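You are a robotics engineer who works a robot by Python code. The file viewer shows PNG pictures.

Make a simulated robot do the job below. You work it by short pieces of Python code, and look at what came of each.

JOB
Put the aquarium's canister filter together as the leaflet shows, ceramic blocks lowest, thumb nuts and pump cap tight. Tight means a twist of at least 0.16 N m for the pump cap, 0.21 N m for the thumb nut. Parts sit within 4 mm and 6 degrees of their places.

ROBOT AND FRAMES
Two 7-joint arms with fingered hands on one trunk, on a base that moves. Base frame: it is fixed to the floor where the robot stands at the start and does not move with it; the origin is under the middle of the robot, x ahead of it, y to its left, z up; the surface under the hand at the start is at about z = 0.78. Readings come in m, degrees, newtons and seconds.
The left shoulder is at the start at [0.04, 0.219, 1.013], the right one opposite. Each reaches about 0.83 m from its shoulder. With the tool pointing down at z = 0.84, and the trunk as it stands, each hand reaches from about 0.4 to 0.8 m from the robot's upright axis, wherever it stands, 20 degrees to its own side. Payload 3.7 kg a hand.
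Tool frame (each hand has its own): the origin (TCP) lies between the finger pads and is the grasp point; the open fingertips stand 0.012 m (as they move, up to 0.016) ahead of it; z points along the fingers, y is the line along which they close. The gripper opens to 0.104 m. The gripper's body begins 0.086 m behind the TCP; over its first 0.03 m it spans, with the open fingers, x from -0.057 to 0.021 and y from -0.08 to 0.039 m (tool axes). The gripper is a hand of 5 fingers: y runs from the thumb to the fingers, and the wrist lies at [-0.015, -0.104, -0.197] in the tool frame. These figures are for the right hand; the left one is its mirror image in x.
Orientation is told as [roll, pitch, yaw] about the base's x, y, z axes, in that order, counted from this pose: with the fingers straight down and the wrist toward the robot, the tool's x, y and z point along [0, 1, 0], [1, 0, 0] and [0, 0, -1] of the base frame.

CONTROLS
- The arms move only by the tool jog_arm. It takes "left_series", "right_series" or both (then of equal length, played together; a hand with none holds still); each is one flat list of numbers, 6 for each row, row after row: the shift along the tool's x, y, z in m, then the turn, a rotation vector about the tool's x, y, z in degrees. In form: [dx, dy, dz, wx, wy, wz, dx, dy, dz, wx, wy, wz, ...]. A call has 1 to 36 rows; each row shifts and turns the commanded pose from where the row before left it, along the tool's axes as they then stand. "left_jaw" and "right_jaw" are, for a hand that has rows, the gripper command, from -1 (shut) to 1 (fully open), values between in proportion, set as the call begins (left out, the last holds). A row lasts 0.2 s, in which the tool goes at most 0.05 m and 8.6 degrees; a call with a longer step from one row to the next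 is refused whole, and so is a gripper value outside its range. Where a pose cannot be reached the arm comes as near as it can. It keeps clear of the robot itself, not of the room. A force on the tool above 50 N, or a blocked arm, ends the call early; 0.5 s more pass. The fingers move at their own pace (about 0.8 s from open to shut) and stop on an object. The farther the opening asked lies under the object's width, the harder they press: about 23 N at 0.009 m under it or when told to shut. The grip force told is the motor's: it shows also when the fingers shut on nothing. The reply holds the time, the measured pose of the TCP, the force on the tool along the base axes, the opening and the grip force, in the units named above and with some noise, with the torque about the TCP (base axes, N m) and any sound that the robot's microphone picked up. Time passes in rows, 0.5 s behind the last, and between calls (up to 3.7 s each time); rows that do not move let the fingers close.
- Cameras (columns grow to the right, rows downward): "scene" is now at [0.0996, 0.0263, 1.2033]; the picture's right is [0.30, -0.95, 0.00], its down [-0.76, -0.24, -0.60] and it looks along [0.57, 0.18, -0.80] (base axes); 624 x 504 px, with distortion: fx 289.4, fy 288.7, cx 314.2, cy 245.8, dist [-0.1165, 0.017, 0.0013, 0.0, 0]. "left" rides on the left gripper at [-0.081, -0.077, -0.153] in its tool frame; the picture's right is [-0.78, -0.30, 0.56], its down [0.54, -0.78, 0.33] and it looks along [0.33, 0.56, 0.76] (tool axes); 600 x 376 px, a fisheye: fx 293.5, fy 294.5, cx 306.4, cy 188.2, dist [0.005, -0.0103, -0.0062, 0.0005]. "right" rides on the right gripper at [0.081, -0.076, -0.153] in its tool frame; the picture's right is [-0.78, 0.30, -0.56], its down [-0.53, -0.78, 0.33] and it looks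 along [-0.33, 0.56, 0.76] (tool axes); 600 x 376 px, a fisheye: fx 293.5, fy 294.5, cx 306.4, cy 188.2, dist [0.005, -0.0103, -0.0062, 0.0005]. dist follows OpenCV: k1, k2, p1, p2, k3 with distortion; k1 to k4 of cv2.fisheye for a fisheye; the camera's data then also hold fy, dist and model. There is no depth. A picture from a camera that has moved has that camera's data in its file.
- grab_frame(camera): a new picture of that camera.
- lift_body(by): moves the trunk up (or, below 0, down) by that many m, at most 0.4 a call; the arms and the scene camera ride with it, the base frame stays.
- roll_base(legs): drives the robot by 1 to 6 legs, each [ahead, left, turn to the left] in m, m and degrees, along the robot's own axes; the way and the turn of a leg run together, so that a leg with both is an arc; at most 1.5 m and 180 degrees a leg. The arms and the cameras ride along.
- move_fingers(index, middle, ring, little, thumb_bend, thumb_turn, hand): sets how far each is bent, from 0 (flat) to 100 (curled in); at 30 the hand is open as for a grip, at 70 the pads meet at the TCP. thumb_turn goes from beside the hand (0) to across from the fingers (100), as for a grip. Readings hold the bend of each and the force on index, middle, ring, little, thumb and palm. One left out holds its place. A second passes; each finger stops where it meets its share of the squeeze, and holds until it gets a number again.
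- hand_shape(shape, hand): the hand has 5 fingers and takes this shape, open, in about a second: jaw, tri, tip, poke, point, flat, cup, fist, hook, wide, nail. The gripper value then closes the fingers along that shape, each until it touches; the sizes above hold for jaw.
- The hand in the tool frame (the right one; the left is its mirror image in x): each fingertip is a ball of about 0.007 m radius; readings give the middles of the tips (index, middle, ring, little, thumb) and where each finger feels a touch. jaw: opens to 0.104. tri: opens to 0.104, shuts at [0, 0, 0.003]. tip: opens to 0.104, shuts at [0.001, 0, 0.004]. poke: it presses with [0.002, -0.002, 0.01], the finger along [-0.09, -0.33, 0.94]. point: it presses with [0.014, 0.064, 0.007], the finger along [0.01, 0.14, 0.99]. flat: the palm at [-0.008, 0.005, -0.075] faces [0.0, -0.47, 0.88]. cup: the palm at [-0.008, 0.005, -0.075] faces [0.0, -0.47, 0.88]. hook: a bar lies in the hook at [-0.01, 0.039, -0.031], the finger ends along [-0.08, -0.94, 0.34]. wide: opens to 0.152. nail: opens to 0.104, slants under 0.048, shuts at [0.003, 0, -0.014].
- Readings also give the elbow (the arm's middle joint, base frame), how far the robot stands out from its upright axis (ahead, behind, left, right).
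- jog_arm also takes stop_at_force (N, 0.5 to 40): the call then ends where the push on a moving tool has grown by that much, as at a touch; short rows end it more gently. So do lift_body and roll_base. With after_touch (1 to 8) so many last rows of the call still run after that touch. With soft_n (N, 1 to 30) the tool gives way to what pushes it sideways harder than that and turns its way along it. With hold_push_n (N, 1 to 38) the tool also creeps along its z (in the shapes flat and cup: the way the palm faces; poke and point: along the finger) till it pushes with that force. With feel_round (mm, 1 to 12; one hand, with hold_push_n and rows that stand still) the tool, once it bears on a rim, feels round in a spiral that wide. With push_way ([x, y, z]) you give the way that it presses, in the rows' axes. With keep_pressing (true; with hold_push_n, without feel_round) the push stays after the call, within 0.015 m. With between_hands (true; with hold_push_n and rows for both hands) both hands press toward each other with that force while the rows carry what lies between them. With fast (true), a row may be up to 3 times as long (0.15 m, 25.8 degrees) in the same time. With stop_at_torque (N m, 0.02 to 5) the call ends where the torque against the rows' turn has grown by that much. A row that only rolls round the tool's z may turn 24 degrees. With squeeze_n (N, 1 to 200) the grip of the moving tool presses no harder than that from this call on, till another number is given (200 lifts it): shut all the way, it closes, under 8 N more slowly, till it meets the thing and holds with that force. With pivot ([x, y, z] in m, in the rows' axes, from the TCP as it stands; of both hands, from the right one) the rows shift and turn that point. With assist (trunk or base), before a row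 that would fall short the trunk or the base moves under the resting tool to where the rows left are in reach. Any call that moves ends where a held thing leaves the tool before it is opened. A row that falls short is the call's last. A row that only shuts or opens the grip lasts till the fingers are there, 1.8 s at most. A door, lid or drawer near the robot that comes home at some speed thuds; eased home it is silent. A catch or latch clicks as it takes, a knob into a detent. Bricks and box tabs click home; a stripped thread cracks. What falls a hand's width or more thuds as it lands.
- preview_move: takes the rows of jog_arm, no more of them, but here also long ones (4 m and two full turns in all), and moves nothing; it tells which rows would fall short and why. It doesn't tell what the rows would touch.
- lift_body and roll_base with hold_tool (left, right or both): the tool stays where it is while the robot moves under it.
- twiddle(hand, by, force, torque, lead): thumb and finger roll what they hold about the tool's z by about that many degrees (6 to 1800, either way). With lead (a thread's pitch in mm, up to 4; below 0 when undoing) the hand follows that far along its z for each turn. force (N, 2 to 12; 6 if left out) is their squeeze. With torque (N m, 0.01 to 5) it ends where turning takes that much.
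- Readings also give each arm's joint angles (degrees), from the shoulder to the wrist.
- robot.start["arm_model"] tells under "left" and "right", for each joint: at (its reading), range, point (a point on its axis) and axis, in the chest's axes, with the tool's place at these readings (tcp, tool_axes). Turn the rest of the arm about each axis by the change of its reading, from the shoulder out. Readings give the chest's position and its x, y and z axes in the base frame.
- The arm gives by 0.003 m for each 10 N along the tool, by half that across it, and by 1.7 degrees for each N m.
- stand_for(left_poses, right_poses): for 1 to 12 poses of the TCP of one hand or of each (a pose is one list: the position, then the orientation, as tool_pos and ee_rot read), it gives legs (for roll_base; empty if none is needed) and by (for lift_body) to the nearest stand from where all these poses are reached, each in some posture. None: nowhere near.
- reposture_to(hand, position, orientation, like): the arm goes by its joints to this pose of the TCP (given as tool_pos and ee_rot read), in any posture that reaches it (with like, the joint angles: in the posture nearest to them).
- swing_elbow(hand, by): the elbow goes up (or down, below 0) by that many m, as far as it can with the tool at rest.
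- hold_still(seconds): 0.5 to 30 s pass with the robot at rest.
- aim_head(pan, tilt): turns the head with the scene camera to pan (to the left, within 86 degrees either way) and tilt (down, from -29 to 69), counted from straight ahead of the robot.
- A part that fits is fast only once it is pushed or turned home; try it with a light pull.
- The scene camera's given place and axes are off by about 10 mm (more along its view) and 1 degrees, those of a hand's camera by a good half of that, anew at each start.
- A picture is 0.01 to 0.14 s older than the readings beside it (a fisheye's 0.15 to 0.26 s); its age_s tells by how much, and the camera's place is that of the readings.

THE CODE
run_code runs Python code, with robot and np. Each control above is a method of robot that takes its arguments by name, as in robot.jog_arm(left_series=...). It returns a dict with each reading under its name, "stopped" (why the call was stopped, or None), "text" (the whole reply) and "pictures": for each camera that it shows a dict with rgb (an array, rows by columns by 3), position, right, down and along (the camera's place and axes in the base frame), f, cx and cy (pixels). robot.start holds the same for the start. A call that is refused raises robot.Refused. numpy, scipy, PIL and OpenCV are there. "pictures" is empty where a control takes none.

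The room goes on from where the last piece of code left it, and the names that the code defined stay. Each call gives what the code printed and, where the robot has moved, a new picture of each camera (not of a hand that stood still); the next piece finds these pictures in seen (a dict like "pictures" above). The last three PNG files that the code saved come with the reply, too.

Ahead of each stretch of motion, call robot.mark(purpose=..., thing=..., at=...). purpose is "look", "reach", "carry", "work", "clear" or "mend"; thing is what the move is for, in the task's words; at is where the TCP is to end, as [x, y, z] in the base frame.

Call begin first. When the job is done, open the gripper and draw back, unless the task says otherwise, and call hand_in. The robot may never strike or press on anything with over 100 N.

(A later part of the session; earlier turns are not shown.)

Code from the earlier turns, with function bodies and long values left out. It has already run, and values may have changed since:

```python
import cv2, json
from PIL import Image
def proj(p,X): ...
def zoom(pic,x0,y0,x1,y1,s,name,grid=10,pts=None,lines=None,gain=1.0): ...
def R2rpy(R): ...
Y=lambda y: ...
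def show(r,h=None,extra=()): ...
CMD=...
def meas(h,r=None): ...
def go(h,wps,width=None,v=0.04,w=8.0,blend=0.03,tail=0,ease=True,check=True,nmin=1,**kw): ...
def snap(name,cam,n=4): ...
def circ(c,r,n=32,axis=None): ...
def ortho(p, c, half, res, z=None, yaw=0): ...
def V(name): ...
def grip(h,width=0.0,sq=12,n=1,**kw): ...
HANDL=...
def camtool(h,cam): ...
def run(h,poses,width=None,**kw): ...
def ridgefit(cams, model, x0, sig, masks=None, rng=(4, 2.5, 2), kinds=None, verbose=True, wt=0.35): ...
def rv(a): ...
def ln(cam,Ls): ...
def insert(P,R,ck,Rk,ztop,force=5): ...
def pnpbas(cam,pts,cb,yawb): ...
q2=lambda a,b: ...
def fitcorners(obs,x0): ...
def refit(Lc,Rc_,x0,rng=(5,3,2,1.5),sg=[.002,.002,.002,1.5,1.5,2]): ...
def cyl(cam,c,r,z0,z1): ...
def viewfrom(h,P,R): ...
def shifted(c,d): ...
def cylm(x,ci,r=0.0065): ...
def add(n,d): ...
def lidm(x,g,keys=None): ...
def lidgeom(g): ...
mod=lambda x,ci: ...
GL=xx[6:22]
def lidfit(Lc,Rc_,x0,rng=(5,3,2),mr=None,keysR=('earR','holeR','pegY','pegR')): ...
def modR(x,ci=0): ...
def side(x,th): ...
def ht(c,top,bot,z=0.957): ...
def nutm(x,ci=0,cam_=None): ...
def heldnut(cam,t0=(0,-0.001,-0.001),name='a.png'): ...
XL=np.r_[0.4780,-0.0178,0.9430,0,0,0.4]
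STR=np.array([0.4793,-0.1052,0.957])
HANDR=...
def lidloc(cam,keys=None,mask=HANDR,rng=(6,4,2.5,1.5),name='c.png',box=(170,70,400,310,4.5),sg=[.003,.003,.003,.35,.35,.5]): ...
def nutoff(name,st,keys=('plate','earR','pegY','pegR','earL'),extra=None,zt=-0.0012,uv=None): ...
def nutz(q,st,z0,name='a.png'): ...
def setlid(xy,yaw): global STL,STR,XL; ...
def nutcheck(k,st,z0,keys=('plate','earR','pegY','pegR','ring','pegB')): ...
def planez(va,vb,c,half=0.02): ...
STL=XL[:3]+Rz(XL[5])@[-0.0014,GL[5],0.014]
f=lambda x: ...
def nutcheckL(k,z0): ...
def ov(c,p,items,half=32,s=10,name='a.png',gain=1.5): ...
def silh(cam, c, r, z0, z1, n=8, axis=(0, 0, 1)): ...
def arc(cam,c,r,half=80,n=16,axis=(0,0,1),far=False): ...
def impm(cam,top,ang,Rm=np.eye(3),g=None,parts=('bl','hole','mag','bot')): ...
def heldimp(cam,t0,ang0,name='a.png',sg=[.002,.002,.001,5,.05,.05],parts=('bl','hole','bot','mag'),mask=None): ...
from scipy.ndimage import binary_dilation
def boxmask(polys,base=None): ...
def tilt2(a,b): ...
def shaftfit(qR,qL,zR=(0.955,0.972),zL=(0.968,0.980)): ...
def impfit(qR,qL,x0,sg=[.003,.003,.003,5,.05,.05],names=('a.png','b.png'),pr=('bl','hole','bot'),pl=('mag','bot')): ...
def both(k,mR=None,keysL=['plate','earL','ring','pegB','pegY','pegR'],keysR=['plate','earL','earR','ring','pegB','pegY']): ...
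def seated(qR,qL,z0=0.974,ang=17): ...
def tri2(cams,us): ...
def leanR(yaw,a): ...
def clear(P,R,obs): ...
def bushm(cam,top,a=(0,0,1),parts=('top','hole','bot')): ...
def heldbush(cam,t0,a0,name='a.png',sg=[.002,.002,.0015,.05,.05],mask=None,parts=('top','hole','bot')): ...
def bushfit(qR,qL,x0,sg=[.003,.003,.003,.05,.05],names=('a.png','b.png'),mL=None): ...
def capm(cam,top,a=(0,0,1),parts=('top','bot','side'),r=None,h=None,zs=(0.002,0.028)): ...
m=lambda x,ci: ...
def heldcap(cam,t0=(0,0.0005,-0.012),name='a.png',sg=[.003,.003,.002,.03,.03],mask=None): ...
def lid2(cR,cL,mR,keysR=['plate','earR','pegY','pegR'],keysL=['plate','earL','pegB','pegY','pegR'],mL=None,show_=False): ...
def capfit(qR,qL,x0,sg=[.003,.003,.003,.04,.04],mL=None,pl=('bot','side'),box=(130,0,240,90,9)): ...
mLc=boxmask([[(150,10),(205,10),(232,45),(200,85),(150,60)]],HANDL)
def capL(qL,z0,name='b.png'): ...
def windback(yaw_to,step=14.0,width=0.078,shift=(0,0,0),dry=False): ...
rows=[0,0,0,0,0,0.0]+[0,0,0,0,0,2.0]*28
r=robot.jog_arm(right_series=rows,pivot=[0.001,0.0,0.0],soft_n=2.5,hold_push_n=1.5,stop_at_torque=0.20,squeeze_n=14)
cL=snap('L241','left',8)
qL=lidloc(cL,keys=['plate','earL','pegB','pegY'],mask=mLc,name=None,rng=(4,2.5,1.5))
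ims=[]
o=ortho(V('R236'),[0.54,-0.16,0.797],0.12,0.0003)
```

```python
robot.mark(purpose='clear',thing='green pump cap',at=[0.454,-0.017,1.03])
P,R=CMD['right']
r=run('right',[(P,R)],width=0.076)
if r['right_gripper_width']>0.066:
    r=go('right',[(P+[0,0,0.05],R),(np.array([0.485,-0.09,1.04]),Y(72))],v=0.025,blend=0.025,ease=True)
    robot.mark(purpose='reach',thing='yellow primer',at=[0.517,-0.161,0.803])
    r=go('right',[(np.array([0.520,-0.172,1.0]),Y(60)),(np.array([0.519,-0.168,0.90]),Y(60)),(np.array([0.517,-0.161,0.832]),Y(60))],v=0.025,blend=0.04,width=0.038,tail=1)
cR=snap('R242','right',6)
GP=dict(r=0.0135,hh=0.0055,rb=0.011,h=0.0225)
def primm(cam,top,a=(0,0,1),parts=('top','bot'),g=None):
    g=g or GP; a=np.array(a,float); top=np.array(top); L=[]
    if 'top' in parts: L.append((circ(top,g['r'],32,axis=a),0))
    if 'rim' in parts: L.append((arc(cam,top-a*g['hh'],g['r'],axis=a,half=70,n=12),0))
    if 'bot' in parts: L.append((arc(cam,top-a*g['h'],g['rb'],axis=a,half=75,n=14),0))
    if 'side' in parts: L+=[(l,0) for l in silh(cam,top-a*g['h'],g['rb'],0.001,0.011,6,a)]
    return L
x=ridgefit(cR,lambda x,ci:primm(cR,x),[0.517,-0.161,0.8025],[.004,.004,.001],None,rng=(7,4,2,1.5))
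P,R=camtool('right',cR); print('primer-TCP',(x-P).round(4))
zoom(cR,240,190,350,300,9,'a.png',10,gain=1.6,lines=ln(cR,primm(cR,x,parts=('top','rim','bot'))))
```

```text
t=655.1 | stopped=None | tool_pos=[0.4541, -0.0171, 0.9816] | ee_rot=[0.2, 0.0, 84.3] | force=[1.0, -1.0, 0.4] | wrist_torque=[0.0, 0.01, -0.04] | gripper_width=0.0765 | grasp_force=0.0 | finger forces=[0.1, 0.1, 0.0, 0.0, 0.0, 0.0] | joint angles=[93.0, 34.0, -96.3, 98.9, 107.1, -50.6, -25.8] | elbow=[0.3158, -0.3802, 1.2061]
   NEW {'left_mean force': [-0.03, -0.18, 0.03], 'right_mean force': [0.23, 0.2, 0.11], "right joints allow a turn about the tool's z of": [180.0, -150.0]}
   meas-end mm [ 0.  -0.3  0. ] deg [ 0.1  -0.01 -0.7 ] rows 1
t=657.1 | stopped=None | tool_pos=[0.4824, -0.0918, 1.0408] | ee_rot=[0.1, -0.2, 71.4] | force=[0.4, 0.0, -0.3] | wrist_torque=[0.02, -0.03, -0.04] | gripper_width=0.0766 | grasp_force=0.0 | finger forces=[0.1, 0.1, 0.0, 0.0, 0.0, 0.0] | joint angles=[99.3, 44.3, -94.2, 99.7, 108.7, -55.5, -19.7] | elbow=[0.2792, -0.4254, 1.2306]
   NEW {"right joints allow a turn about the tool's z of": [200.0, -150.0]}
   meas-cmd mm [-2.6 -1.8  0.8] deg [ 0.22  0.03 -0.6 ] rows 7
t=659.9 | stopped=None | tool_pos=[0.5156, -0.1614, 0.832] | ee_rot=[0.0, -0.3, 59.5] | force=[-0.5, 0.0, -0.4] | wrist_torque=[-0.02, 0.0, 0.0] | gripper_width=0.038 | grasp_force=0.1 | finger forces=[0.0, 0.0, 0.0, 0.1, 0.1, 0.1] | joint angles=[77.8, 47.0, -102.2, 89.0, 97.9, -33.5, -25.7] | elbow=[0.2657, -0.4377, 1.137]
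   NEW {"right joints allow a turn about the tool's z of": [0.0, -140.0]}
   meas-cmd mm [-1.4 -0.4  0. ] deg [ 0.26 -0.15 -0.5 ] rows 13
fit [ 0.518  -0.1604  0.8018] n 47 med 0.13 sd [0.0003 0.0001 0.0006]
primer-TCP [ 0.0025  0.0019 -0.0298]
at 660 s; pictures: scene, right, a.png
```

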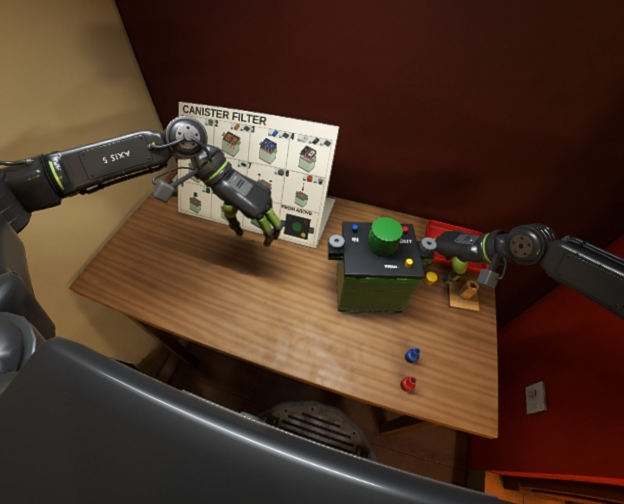

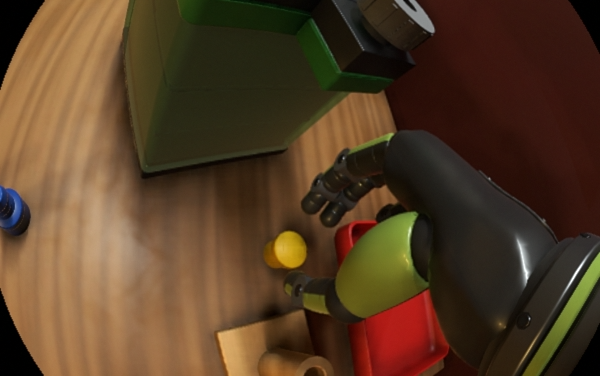

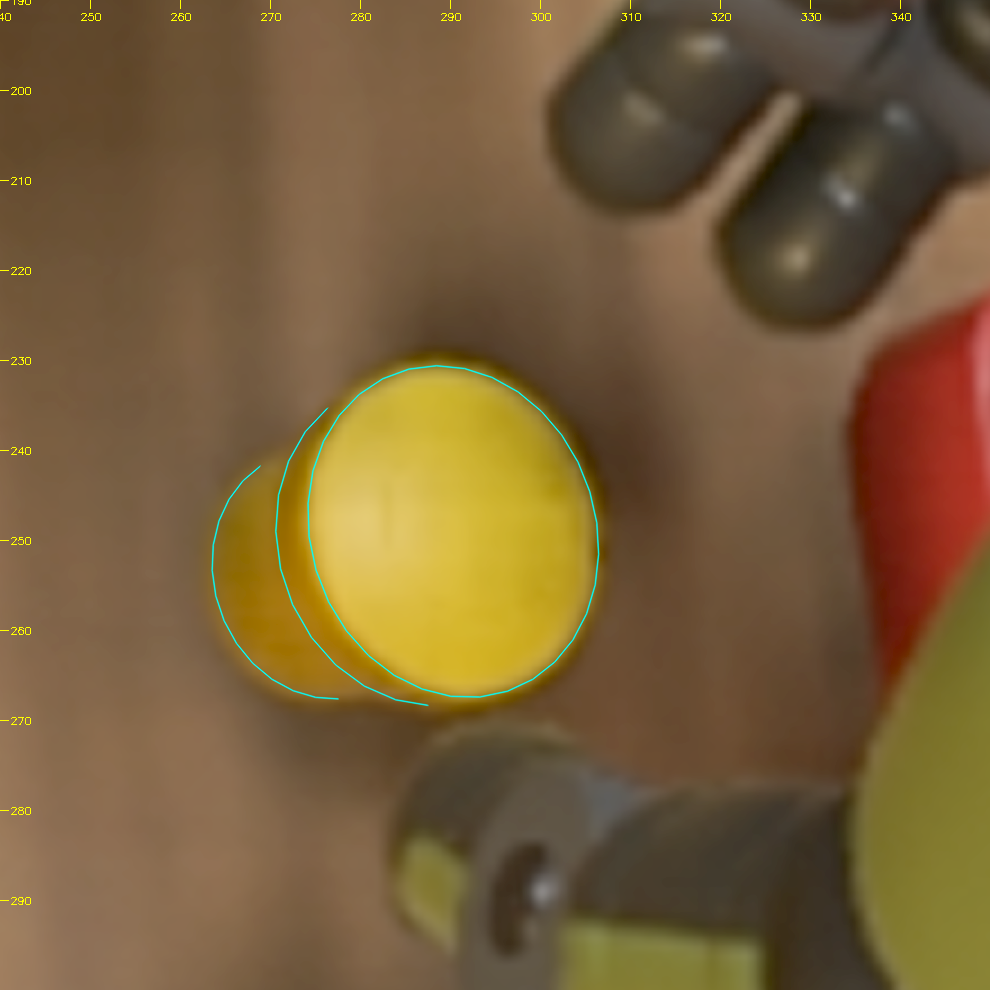

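```python
P,R=CMD['right']
r=go('right',[(P+[0.0016,0.0008,-0.012],R),(P+[0.0016,0.0008,-0.0297],R)],v=0.007,tail=1,stop_at_force=3)
cR=snap('R243','right',6)
def heldprim(cam,t0=(0,0.001,-0.0005),name='a.png',sg=[.003,.003,.0015,.03,.03],mask=None):
    P,R=camtool('right',cam)
    m=lambda x,ci:primm(cam,x[:3],tilt2(x[3],x[4])[:,2])
    x=ridgefit(cam,m,np.r_[P+R@np.array(t0),0,0],sg,mask,rng=(5,3,2,1.5))
    a=tilt2(x[3],x[4])[:,2]
    print('top in tool',(R.T@(x[:3]-P)).round(4),'bottom in tool',(R.T@(x[:3]-a*GP['h']-P)).round(4),'tilt',np.degrees(x[3:]).round(1))
    zoom(cam,260,190,365,295,9,name,10,gain=1.6,lines=ln(cam,m(x,0))); return x
x=heldprim(cR)
```

```text
t=662.2 | stopped=None | tool_pos=[0.517, -0.1611, 0.8018] | ee_rot=[0.0, -0.3, 59.5] | force=[0.0, 0.4, 0.4] | wrist_torque=[-0.01, 0.01, 0.03] | gripper_width=0.038 | grasp_force=0.0 | finger forces=[0.0, 0.0, 0.0, 0.0, 0.0, 0.0] | joint angles=[74.2, 44.9, -102.8, 85.3, 98.6, -30.4, -28.7] | elbow=[0.2687, -0.4257, 1.1274]
   NEW {"right joints allow a turn about the tool's z of": [0.0, -100.0]}
   meas-cmd mm [-1.6 -0.9 -0.5] deg [ 0.26 -0.15 -0.5 ] rows 7
fit [ 0.517  -0.1584  0.8041 -0.0163 -0.0146] n 47 med 0.24 sd [0.0004 0.0001 0.0005 0.0094 0.0074]
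top in tool [-0.0009  0.0025 -0.0014] bottom in tool [-0.0014  0.0022  0.0211] tilt [-0.9 -0.8]
at 662 s; pictures: scene, right, a.png
```

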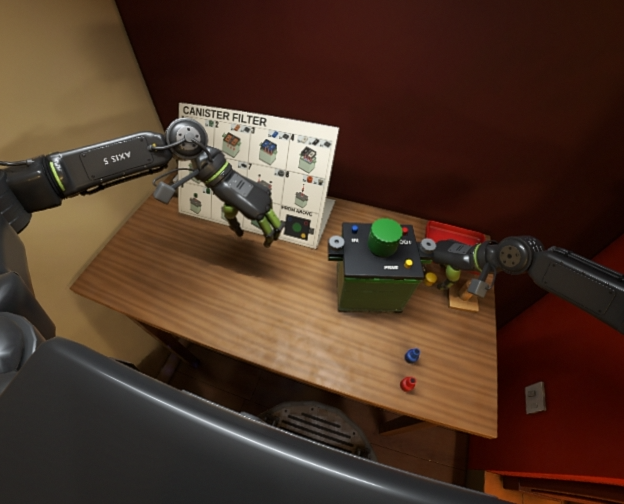

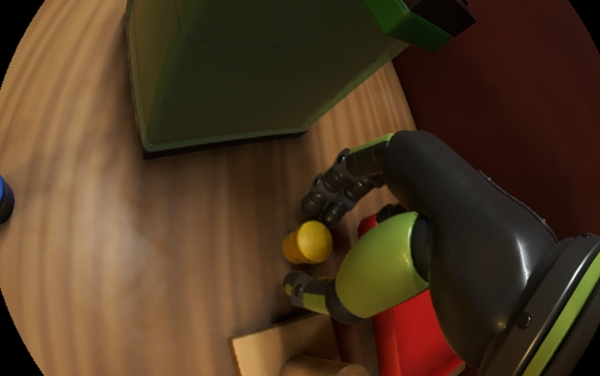

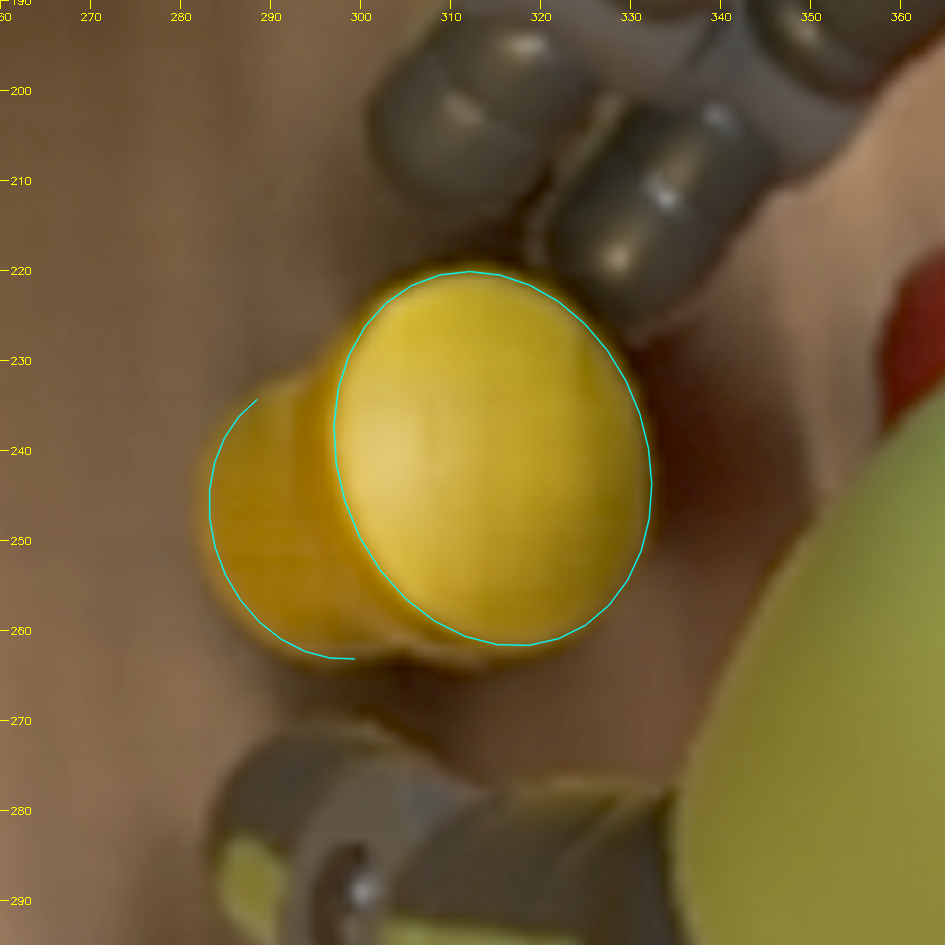

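```python
P,R=CMD['right']
P1=P+R@np.array([-0.0007,0.0013,-0.0006])
r=run('right',[(P1,R)]*5,width=0.0,squeeze_n=10)
print(r['right_fingertips'])
cR=snap('R244','right',6)
x=heldprim(cR)
```

```text
t=663.7 | stopped=None | tool_pos=[0.5182, -0.1593, 0.8015] | ee_rot=[0.0, -0.3, 59.5] | force=[0.7, 0.1, 0.5] | wrist_torque=[0.01, -0.01, -0.01] | gripper_width=0.0195 | grasp_force=7.2 | finger forces=[2.9, 4.3, 0.1, 0.0, 6.8, 0.0] | joint angles=[74.1, 44.5, -102.6, 84.8, 98.9, -30.6, -29.1] | elbow=[0.2689, -0.4266, 1.1265]
   NEW {'left_mean force': [0.22, 0.06, 0.24], 'right_mean force': [-0.27, 0.03, 0.25], 'right_touch': [[0.0061, 0.0121, 0.0037], [-0.0059, 0.0108, 0.0039], None, None, [0.0001, -0.0143, 0.0029]], "right joints allow a turn about the tool's z of": [0.0, -100.0]}
   meas-end mm [-1.7  0.1 -1.4] deg [ 0.26 -0.15 -0.5 ] rows 5
[[0.008, 0.017, 0.0045], [-0.0094, 0.0162, 0.0034], [-0.0255, -0.0069, -0.0597], [-0.0367, -0.0083, -0.0646], [-0.0004, -0.0187, 0.0038]]
fit [ 0.518  -0.1576  0.8026 -0.0006 -0.0377] n 44 med 0.16 sd [0.0003 0.0001 0.0005 0.0086 0.0058]
top in tool [-0.0001  0.0006 -0.001 ] bottom in tool [-0.0009  0.0009  0.0215] tilt [-0.  -2.2]
at 664 s; pictures: scene, right, a.png
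```

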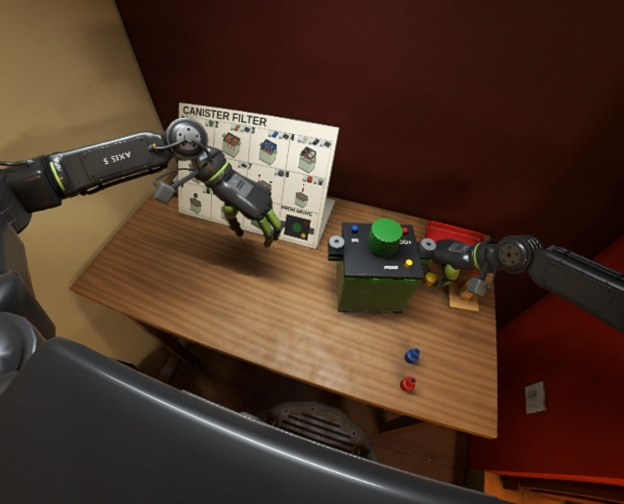

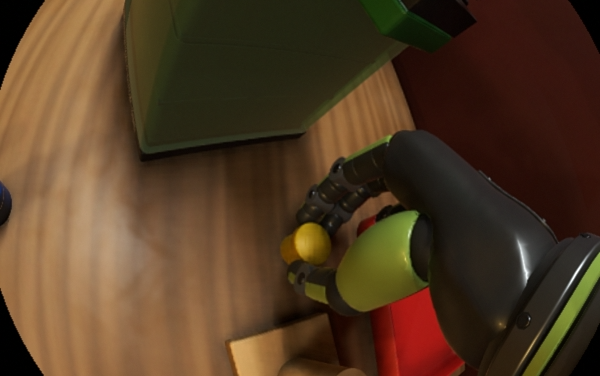

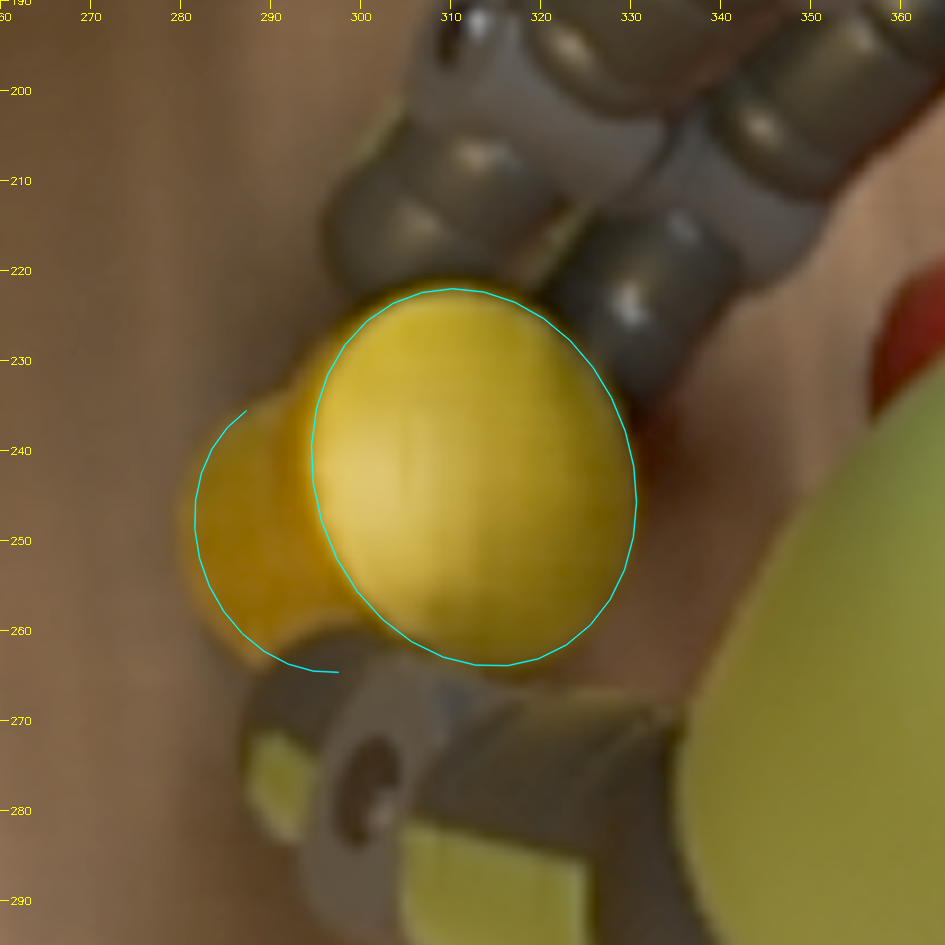

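```python
def pegs():
    R=rv(XL[3:6]); return {k:XL[:3]+R@np.array([a,b,0.0131]) for k,(a,b) in dict(B=(0.0375,0.0498),R=(0.0375,-0.0498),Y=(-0.0403,-0.0449)).items()}
PG=pegs(); print(PG); print(GL)
robot.mark(purpose='carry',thing='yellow primer',at=[0.426,-0.072,0.9655])
P,R=CMD['right']; T=PG['Y'].copy()+[0.001,-0.001,0]
r=go('right',[(P+[0.001,-0.006,0.09],R),(np.array([0.519,-0.172,1.01]),Y(55)),(np.array([0.465,-0.125,1.04]),Y(25)),(np.array([T[0],T[1]-0.003,1.025]),Y(-8)),(np.array([T[0],T[1],0.986]),Y(-10))],v=0.026,blend=0.035,tail=1)
print(r['right_fingertips'])
cR=snap('R245','right',6); cL=snap('L245','left',8)
zoom(cL,160,0,260,80,10,'b.png',10,gain=1.5)
zoom(cR,150,80,400,330,4,'a.png',20,gain=1.5)
```

```text
{'B': array([0.4747, 0.0405, 0.9561]), 'R': array([ 0.502 , -0.0553,  0.9561]), 'Y': array([ 0.4259, -0.072 ,  0.9561])}
[ 0.1261  0.1454  0.0003  0.0356  0.1022  0.0877  0.0053  0.0238  0.016   0.0229  0.0375  0.0498 -0.0403 -0.0449  0.0131  0.0059]
t=668.6 | stopped=None | tool_pos=[0.4281, -0.0723, 0.986] | ee_rot=[0.0, 0.1, -10.4] | force=[-0.1, 0.0, 0.6] | wrist_torque=[-0.01, 0.01, 0.0] | gripper_width=0.0204 | grasp_force=7.2 | finger forces=[2.8, 4.1, 0.1, 0.0, 6.9, 0.0] | joint angles=[103.5, 28.6, -105.6, 125.1, 58.9, -87.2, 110.1] | elbow=[0.3207, -0.353, 1.256]
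   NEW {'right_touch': [[0.0063, 0.0123, 0.0047], [-0.0077, 0.0111, 0.0048], None, None, [0.0001, -0.014, 0.0033]], "right joints allow a turn about the tool's z of": [80.0, -250.0]}
   meas-cmd mm [1.2 0.7 0. ] deg [ 0.02  0.1  -0.4 ] rows 20
[[0.0091, 0.0164, 0.0031], [-0.0086, 0.0158, 0.0039], [-0.0252, -0.0057, -0.0655], [-0.0366, -0.0047, -0.071], [-0.0004, -0.0187, 0.0038]]
at 669 s; pictures: scene, right, b.png, a.png
```

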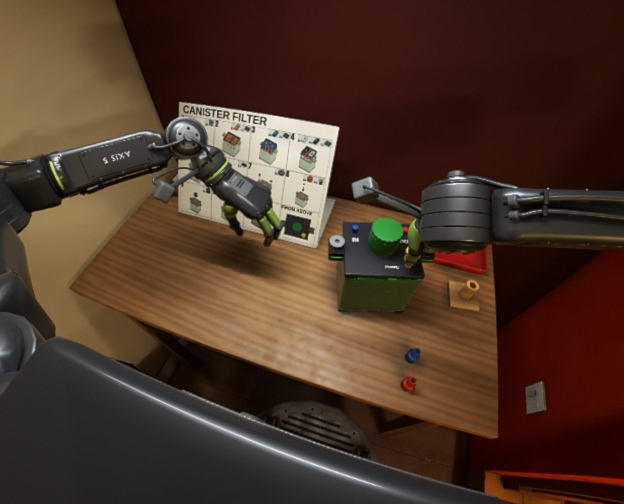

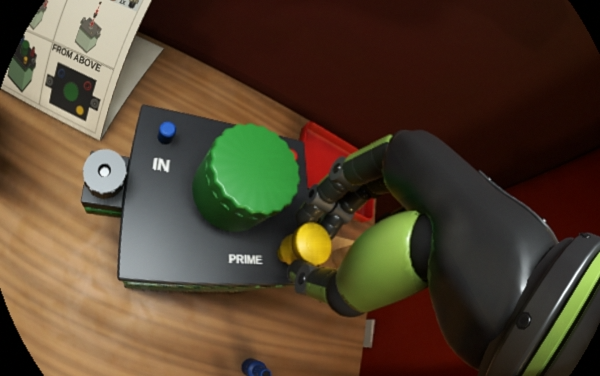

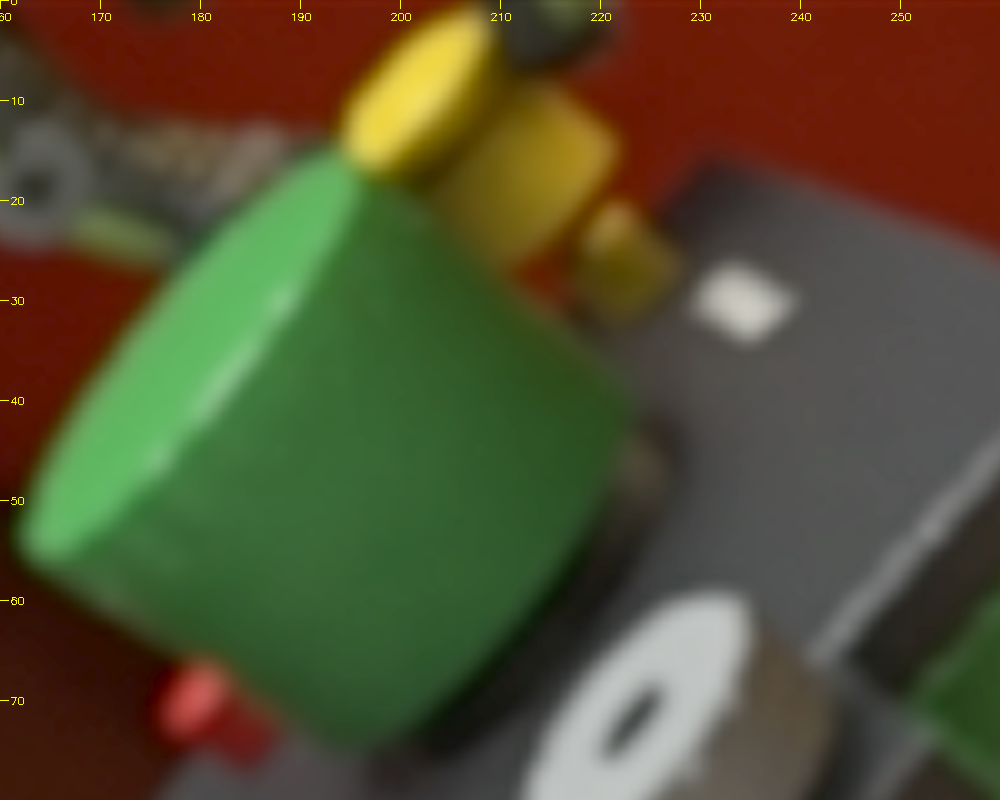

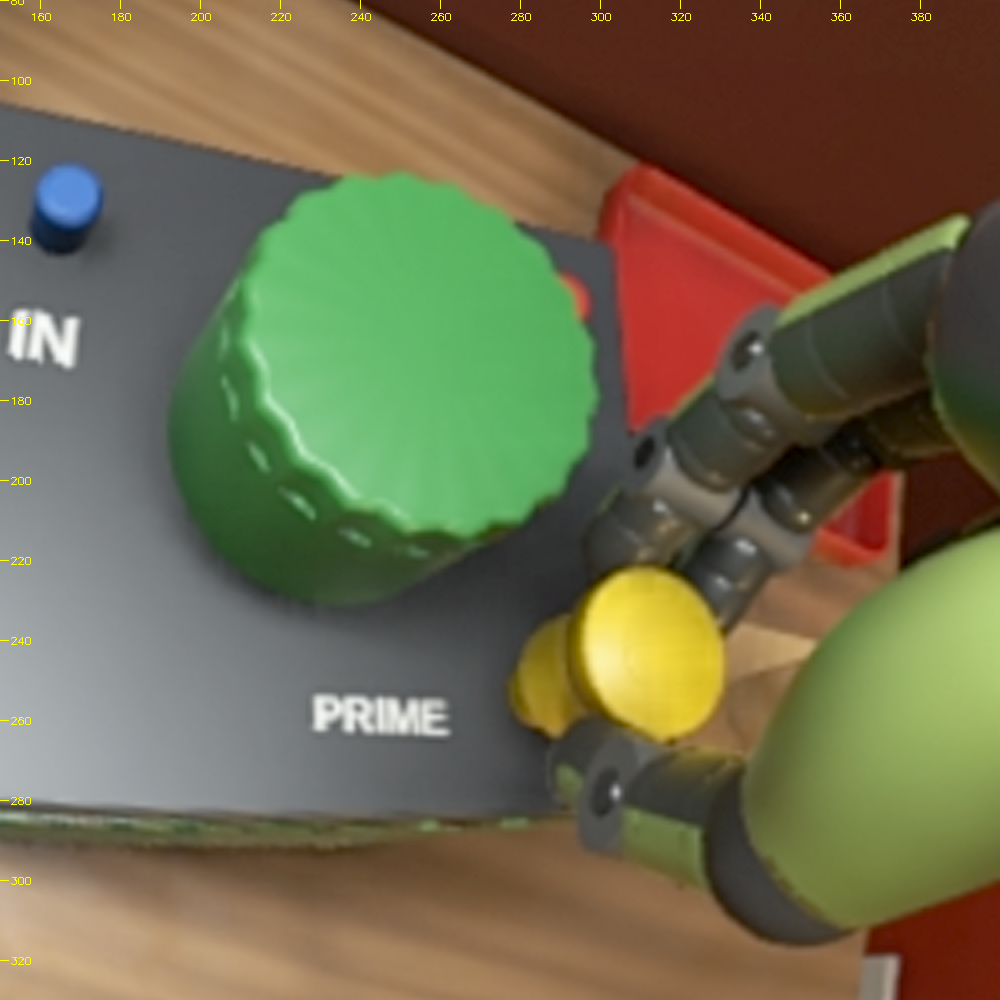

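```python
def hullmask(cam,items,base=None,grow=3):
    m=np.zeros(cam['rgb'].shape[:2],np.uint8)
    for c,r_,z0,z1 in items:
        u=np.concatenate(cyl(cam,c,r_,z0,z1)); cv2.fillConvexPoly(m,cv2.convexHull(u.round().astype(np.int32)),1)
    m=binary_dilation(m.astype(bool),iterations=grow)
    return m|base if base is not None else m
OCC=[(XL[:2],0.029,0.954,0.998),(STL[:2],0.0145,0.943,0.962),(STR[:2],0.0145,0.943,0.962)]
def lid3(cR,cL,held,keysR,keysL=['plate','earL','pegB','pegY'],name='c.png',box=(70,90,370,320,3.4),occ=None):
    P,R=camtool('right',cR); occ=OCC+(occ or [])
    it=occ+[(P[:2],held[0],P[2]-held[2],P[2]+held[1])]
    qR=lidloc(cR,keys=keysR,mask=hullmask(cR,it,HANDR),name=name,box=box)
    qL=lidloc(cL,keys=keysL,mask=hullmask(cL,it,HANDL,2),name=None,rng=(4,2.5,1.5))
    Pq,Rq=camtool('right',qR); print('TCP in lid frame',Pq.round(4),R2rpy(Rq).round(2)); return qR,qL
qR,qL=lid3(cR,cL,(0.014,0.001,0.022),['plate','earL','pegB'])
def primfit(qR,qL,x0,sg=[.003,.003,.003,.02,.02],box=(185,0,240,50,18)):
    m=lambda x,ci:primm((qR,qL)[ci],x[:3],tilt2(x[3],x[4])[:,2],(('top','bot'),('top','bot','side'))[ci])
    mk=boxmask([[(286,266),(296,259),(306,260),(312,266),(340,268),(340,300),(286,300)]])
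    x=ridgefit([qR,qL],m,x0,sg,[mk,hullmask(qL,OCC[:1],None,1)],rng=(4,2.5,1.5))
    a=tilt2(x[3],x[4])[:,2]; b=x[:3]-a*GP['h']; print('top',x[:3].round(4),'bottom',b.round(4),'axis',a.round(3),'need',(PG['Y']-b).round(4))
    pg=lambda q:cyl(q,PG['Y'],0.0059,0.943,0.9561)
    zoom(qR,260,205,345,285,11,'a.png',10,gain=1.6,lines=ln(qR,m(x,0))+pg(qR))
    zoom(qL,*box,'b.png',10,gain=1.5,lines=ln(qL,m(x,1))+pg(qL))
    return x
Pq=camtool('right',qR)[0]
xp=primfit(qR,qL,np.r_[Pq+[0.0005,0,0.001],0,0])
```

```text
fit [ 0.4559 -0.0204  0.9453  0.498   0.6046 16.6216] n 74 med 0.28 sd [0.0001 0.0001 0.0003 0.1269 0.2315 0.0799]
fit [ 0.4518 -0.0145  0.9449  0.0628 -0.0306 16.188 ] n 103 med 0.2 sd [0.0002 0.0006 0.0002 0.162  0.1141 0.0901]
TCP in lid frame [ 0.4238 -0.0687  0.9847] [ -0.27  -0.77 -11.08]
fit [ 0.4243 -0.0688  0.9864 -0.0054 -0.0028] n 75 med 0.19 sd [0.0001 0.0001 0.0002 0.0063 0.0082]
top [ 0.4243 -0.0688  0.9864] bottom [ 0.4244 -0.069   0.9639] axis [-0.003  0.005  1.   ] need [ 0.0015 -0.003  -0.0078]
at 669 s; pictures: c.png, a.png, b.png
```

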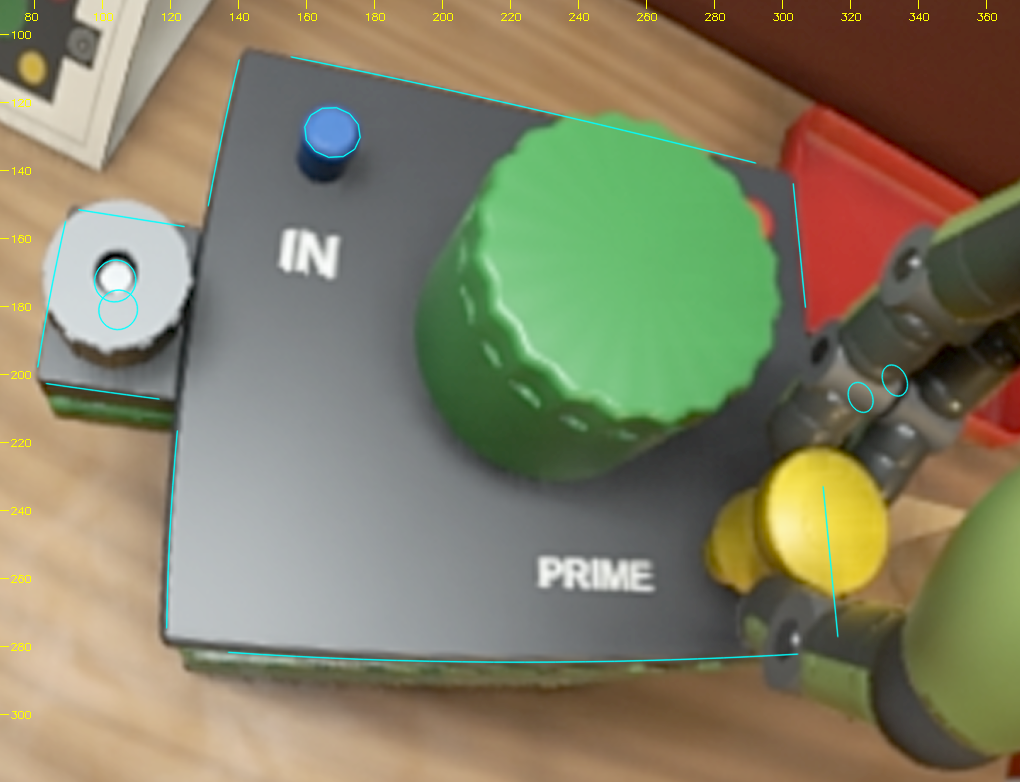

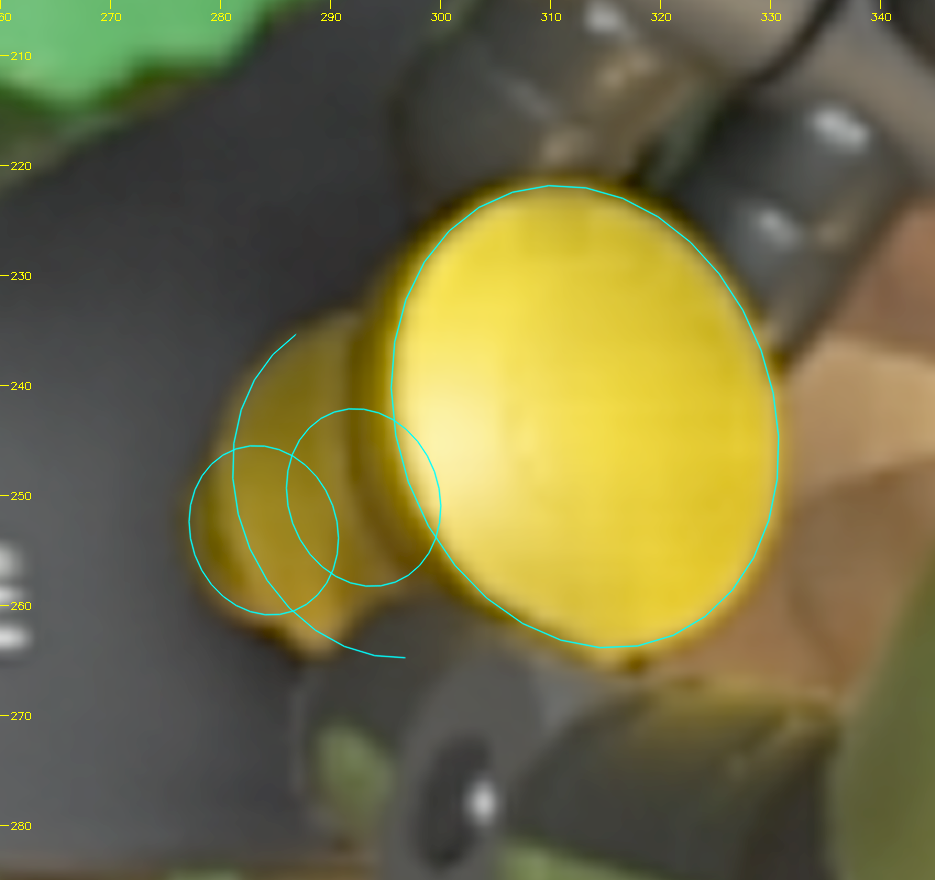

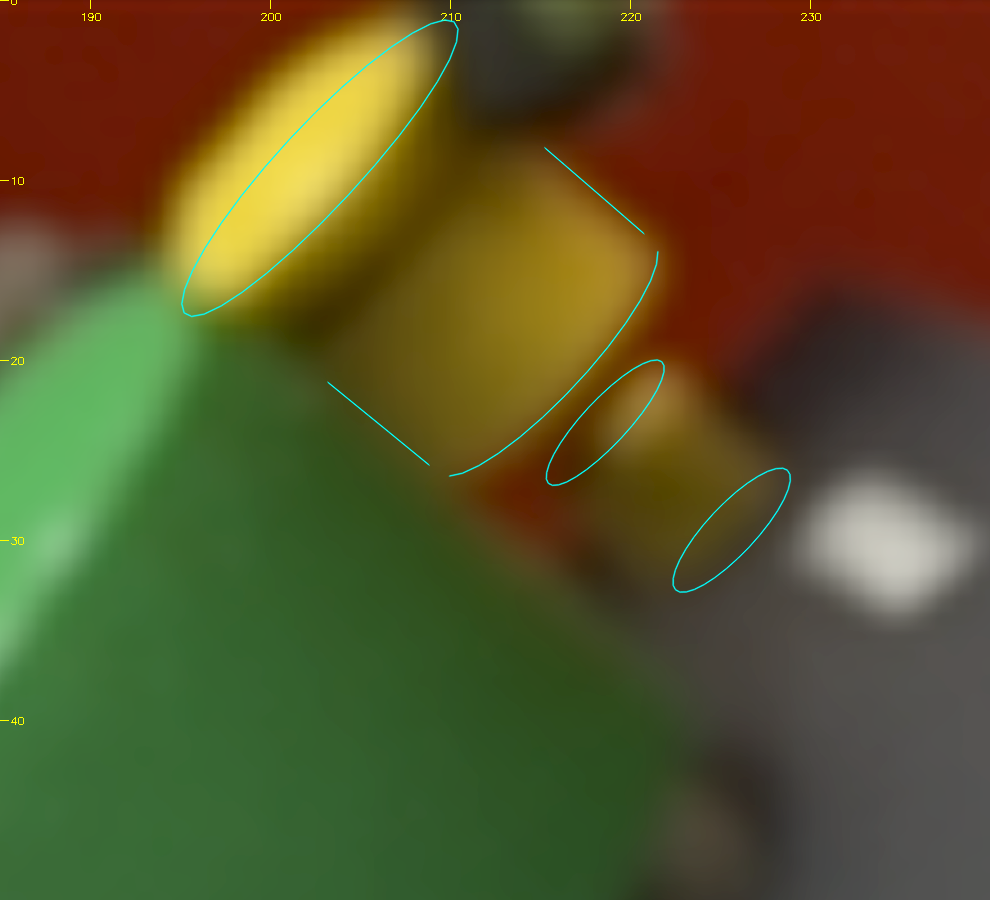

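```python
P,R=CMD['right']
r=go('right',[(P+[0.0013,-0.0026,-0.0055],R)],v=0.003,tail=1,stop_at_force=3)
cR=snap('R246','right',6); cL=snap('L246','left',8)
qR,qL=lid3(cR,cL,(0.014,0.001,0.022),['plate','earL','pegB'],keysL=['plate','earL','pegB','pegR'],name=None)
Pq=camtool('right',qR)[0]
xp=primfit(qR,qL,np.r_[Pq+[0.0005,0,0.0015],0,0])
```

```text
t=669.8 | stopped=None | tool_pos=[0.4256, -0.0753, 0.9809] | ee_rot=[0.0, 0.1, -10.3] | force=[-1.3, -0.3, 0.6] | wrist_torque=[0.0, 0.01, -0.02] | gripper_width=0.0204 | grasp_force=7.2 | finger forces=[2.8, 4.1, 0.0, 0.1, 6.8, 0.0] | joint angles=[102.9, 29.2, -106.2, 125.6, 57.7, -87.0, 110.4] | elbow=[0.3197, -0.3566, 1.2503]
   NEW {'right_touch': [[0.0057, 0.0121, 0.0047], [-0.0066, 0.0109, 0.0042], None, None, [0.0, -0.0143, 0.003]], "right joints allow a turn about the tool's z of": [80.0, -250.0]}
   meas-cmd mm [-2.6  0.3  0.4] deg [ 0.02  0.1  -0.3 ] rows 5
fit [ 0.4541 -0.0187  0.9437  0.6574  0.6999 16.6714] n 72 med 0.24 sd [0.0001 0.0001 0.0003 0.124  0.2287 0.0756]
fit [ 0.4519 -0.0148  0.9451 -0.2558  0.0103 15.9444] n 93 med 0.18 sd [0.0002 0.0006 0.0002 0.1671 0.115  0.1004]
TCP in lid frame [ 0.4236 -0.0725  0.9795] [ -0.34  -0.84 -11.06]
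fit [ 0.4243 -0.0729  0.9809 -0.0144 -0.0011] n 82 med 0.28 sd [0.0001 0.0001 0.0002 0.0066 0.0082]
top [ 0.4243 -0.0729  0.9809] bottom [ 0.4243 -0.0732  0.9584] axis [-0.001  0.014  1.   ] need [ 0.0016  0.0013 -0.0023]
at 670 s; pictures: scene, right, a.png, b.png
```

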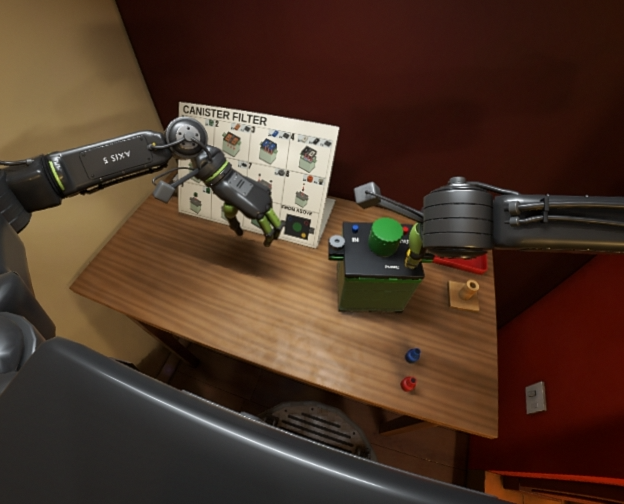

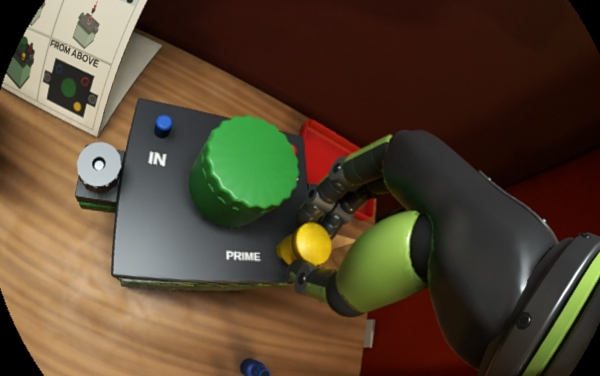

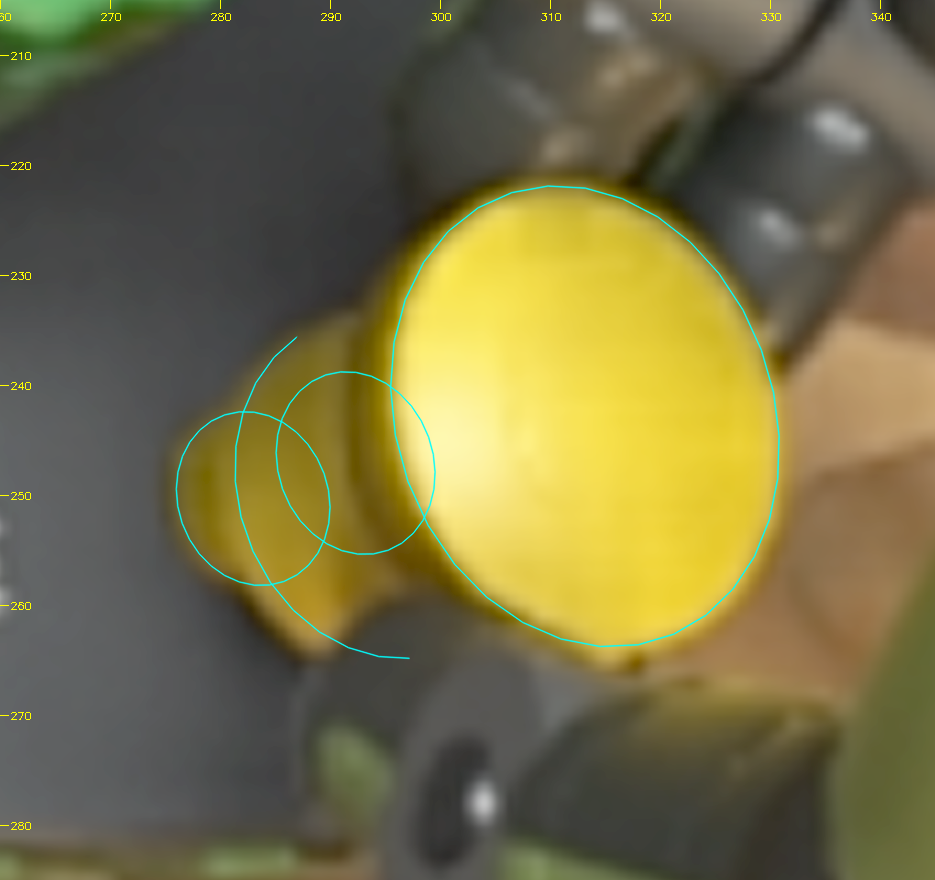

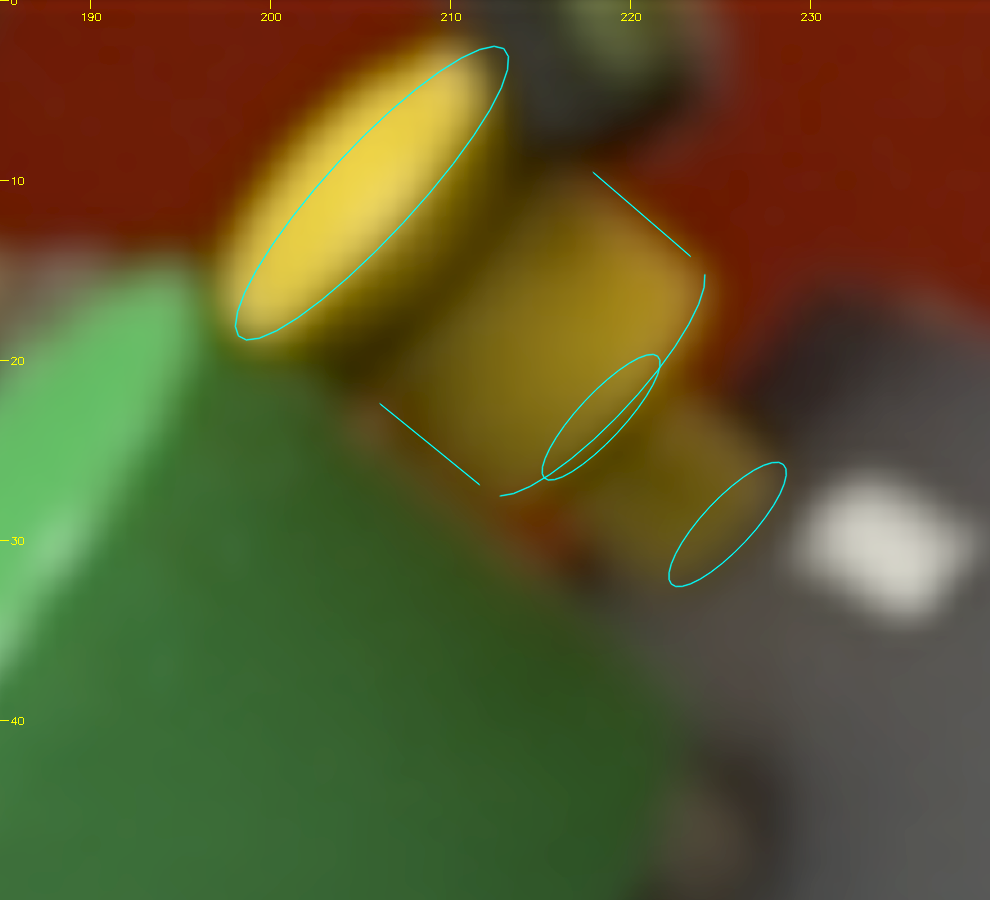

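```python
P,R=CMD['right']
P1=P+[0.0015,0.0011,0]
r=run('right',[(P1,R)]+[(P1+[0,0,-0.0015*k],R) for k in range(1,12)],stop_at_force=3)
Pst=P1.copy()
print(r['right_fingertips'])
cR=snap('R247','right',6); cL=snap('L247','left',8)
qR,qL=lid3(cR,cL,(0.014,0.001,0.022),['plate','earL','pegB'],keysL=['plate','earL','pegB','pegR'],name=None)
Pq=camtool('right',qR)[0]
xp=primfit(qR,qL,np.r_[Pq+[0.0005,0,0.0015],0,0],box=(190,0,245,50,18))
```

```text
t=672.8 | stopped=stopped in row 12 (right hand): the force on the tool changed by as much as was asked; the commanded pose now lies on the row's line, as far along as the tool got | tool_pos=[0.4285, -0.0729, 0.967] | ee_rot=[0.0, 0.1, -10.3] | force=[-1.1, 1.6, 0.5] | wrist_torque=[0.02, 0.02, 0.01] | gripper_width=0.02 | grasp_force=10.0 | finger forces=[4.7, 4.9, 0.0, 0.0, 9.9, 0.1] | joint angles=[102.0, 28.6, -108.1, 124.9, 55.9, -85.7, 111.3] | elbow=[0.323, -0.3568, 1.2471]
   NEW {'right_touch': [[0.0073, 0.0108, 0.0028], [-0.0059, 0.011, 0.003], None, None, [-0.0018, -0.0144, 0.0027]], "right joints allow a turn about the tool's z of": [80.0, -250.0], 'stopped in row 12 (right hand)': "the force on the tool changed by as much as was asked; the commanded pose now lies on the row's line, as far along as the tool got"}
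   meas-end mm [-1.2  1.6  3. ] deg [ 0.02  0.1  -0.3 ] rows 12
[[0.009, 0.0145, 0.003], [-0.0086, 0.0158, 0.0039], [-0.0252, -0.0057, -0.0655], [-0.0366, -0.0047, -0.071], [-0.0004, -0.0187, 0.0038]]
fit [ 0.4537 -0.0182  0.9463  1.1606  0.5252 16.9109] n 69 med 0.21 sd [0.0001 0.0001 0.0003 0.1256 0.2528 0.0731]
fit [ 0.4518 -0.0149  0.9451 -0.2293 -0.0207 16.2023] n 100 med 0.2 sd [0.0002 0.0005 0.0002 0.1786 0.1106 0.0916]
TCP in lid frame [ 0.4268 -0.0717  0.9648] [ -0.93  -0.8  -11.26]
fit [ 0.4262 -0.071   0.9678  0.0116  0.0016] n 81 med 0.26 sd [0.0001 0.0001 0.0002 0.0075 0.008 ]
top [ 0.4262 -0.071   0.9678] bottom [ 0.4262 -0.0708  0.9453] axis [ 0.002 -0.012  1.   ] need [-0.0003 -0.0012  0.0108]
at 673 s; pictures: scene, right, a.png, b.png
```

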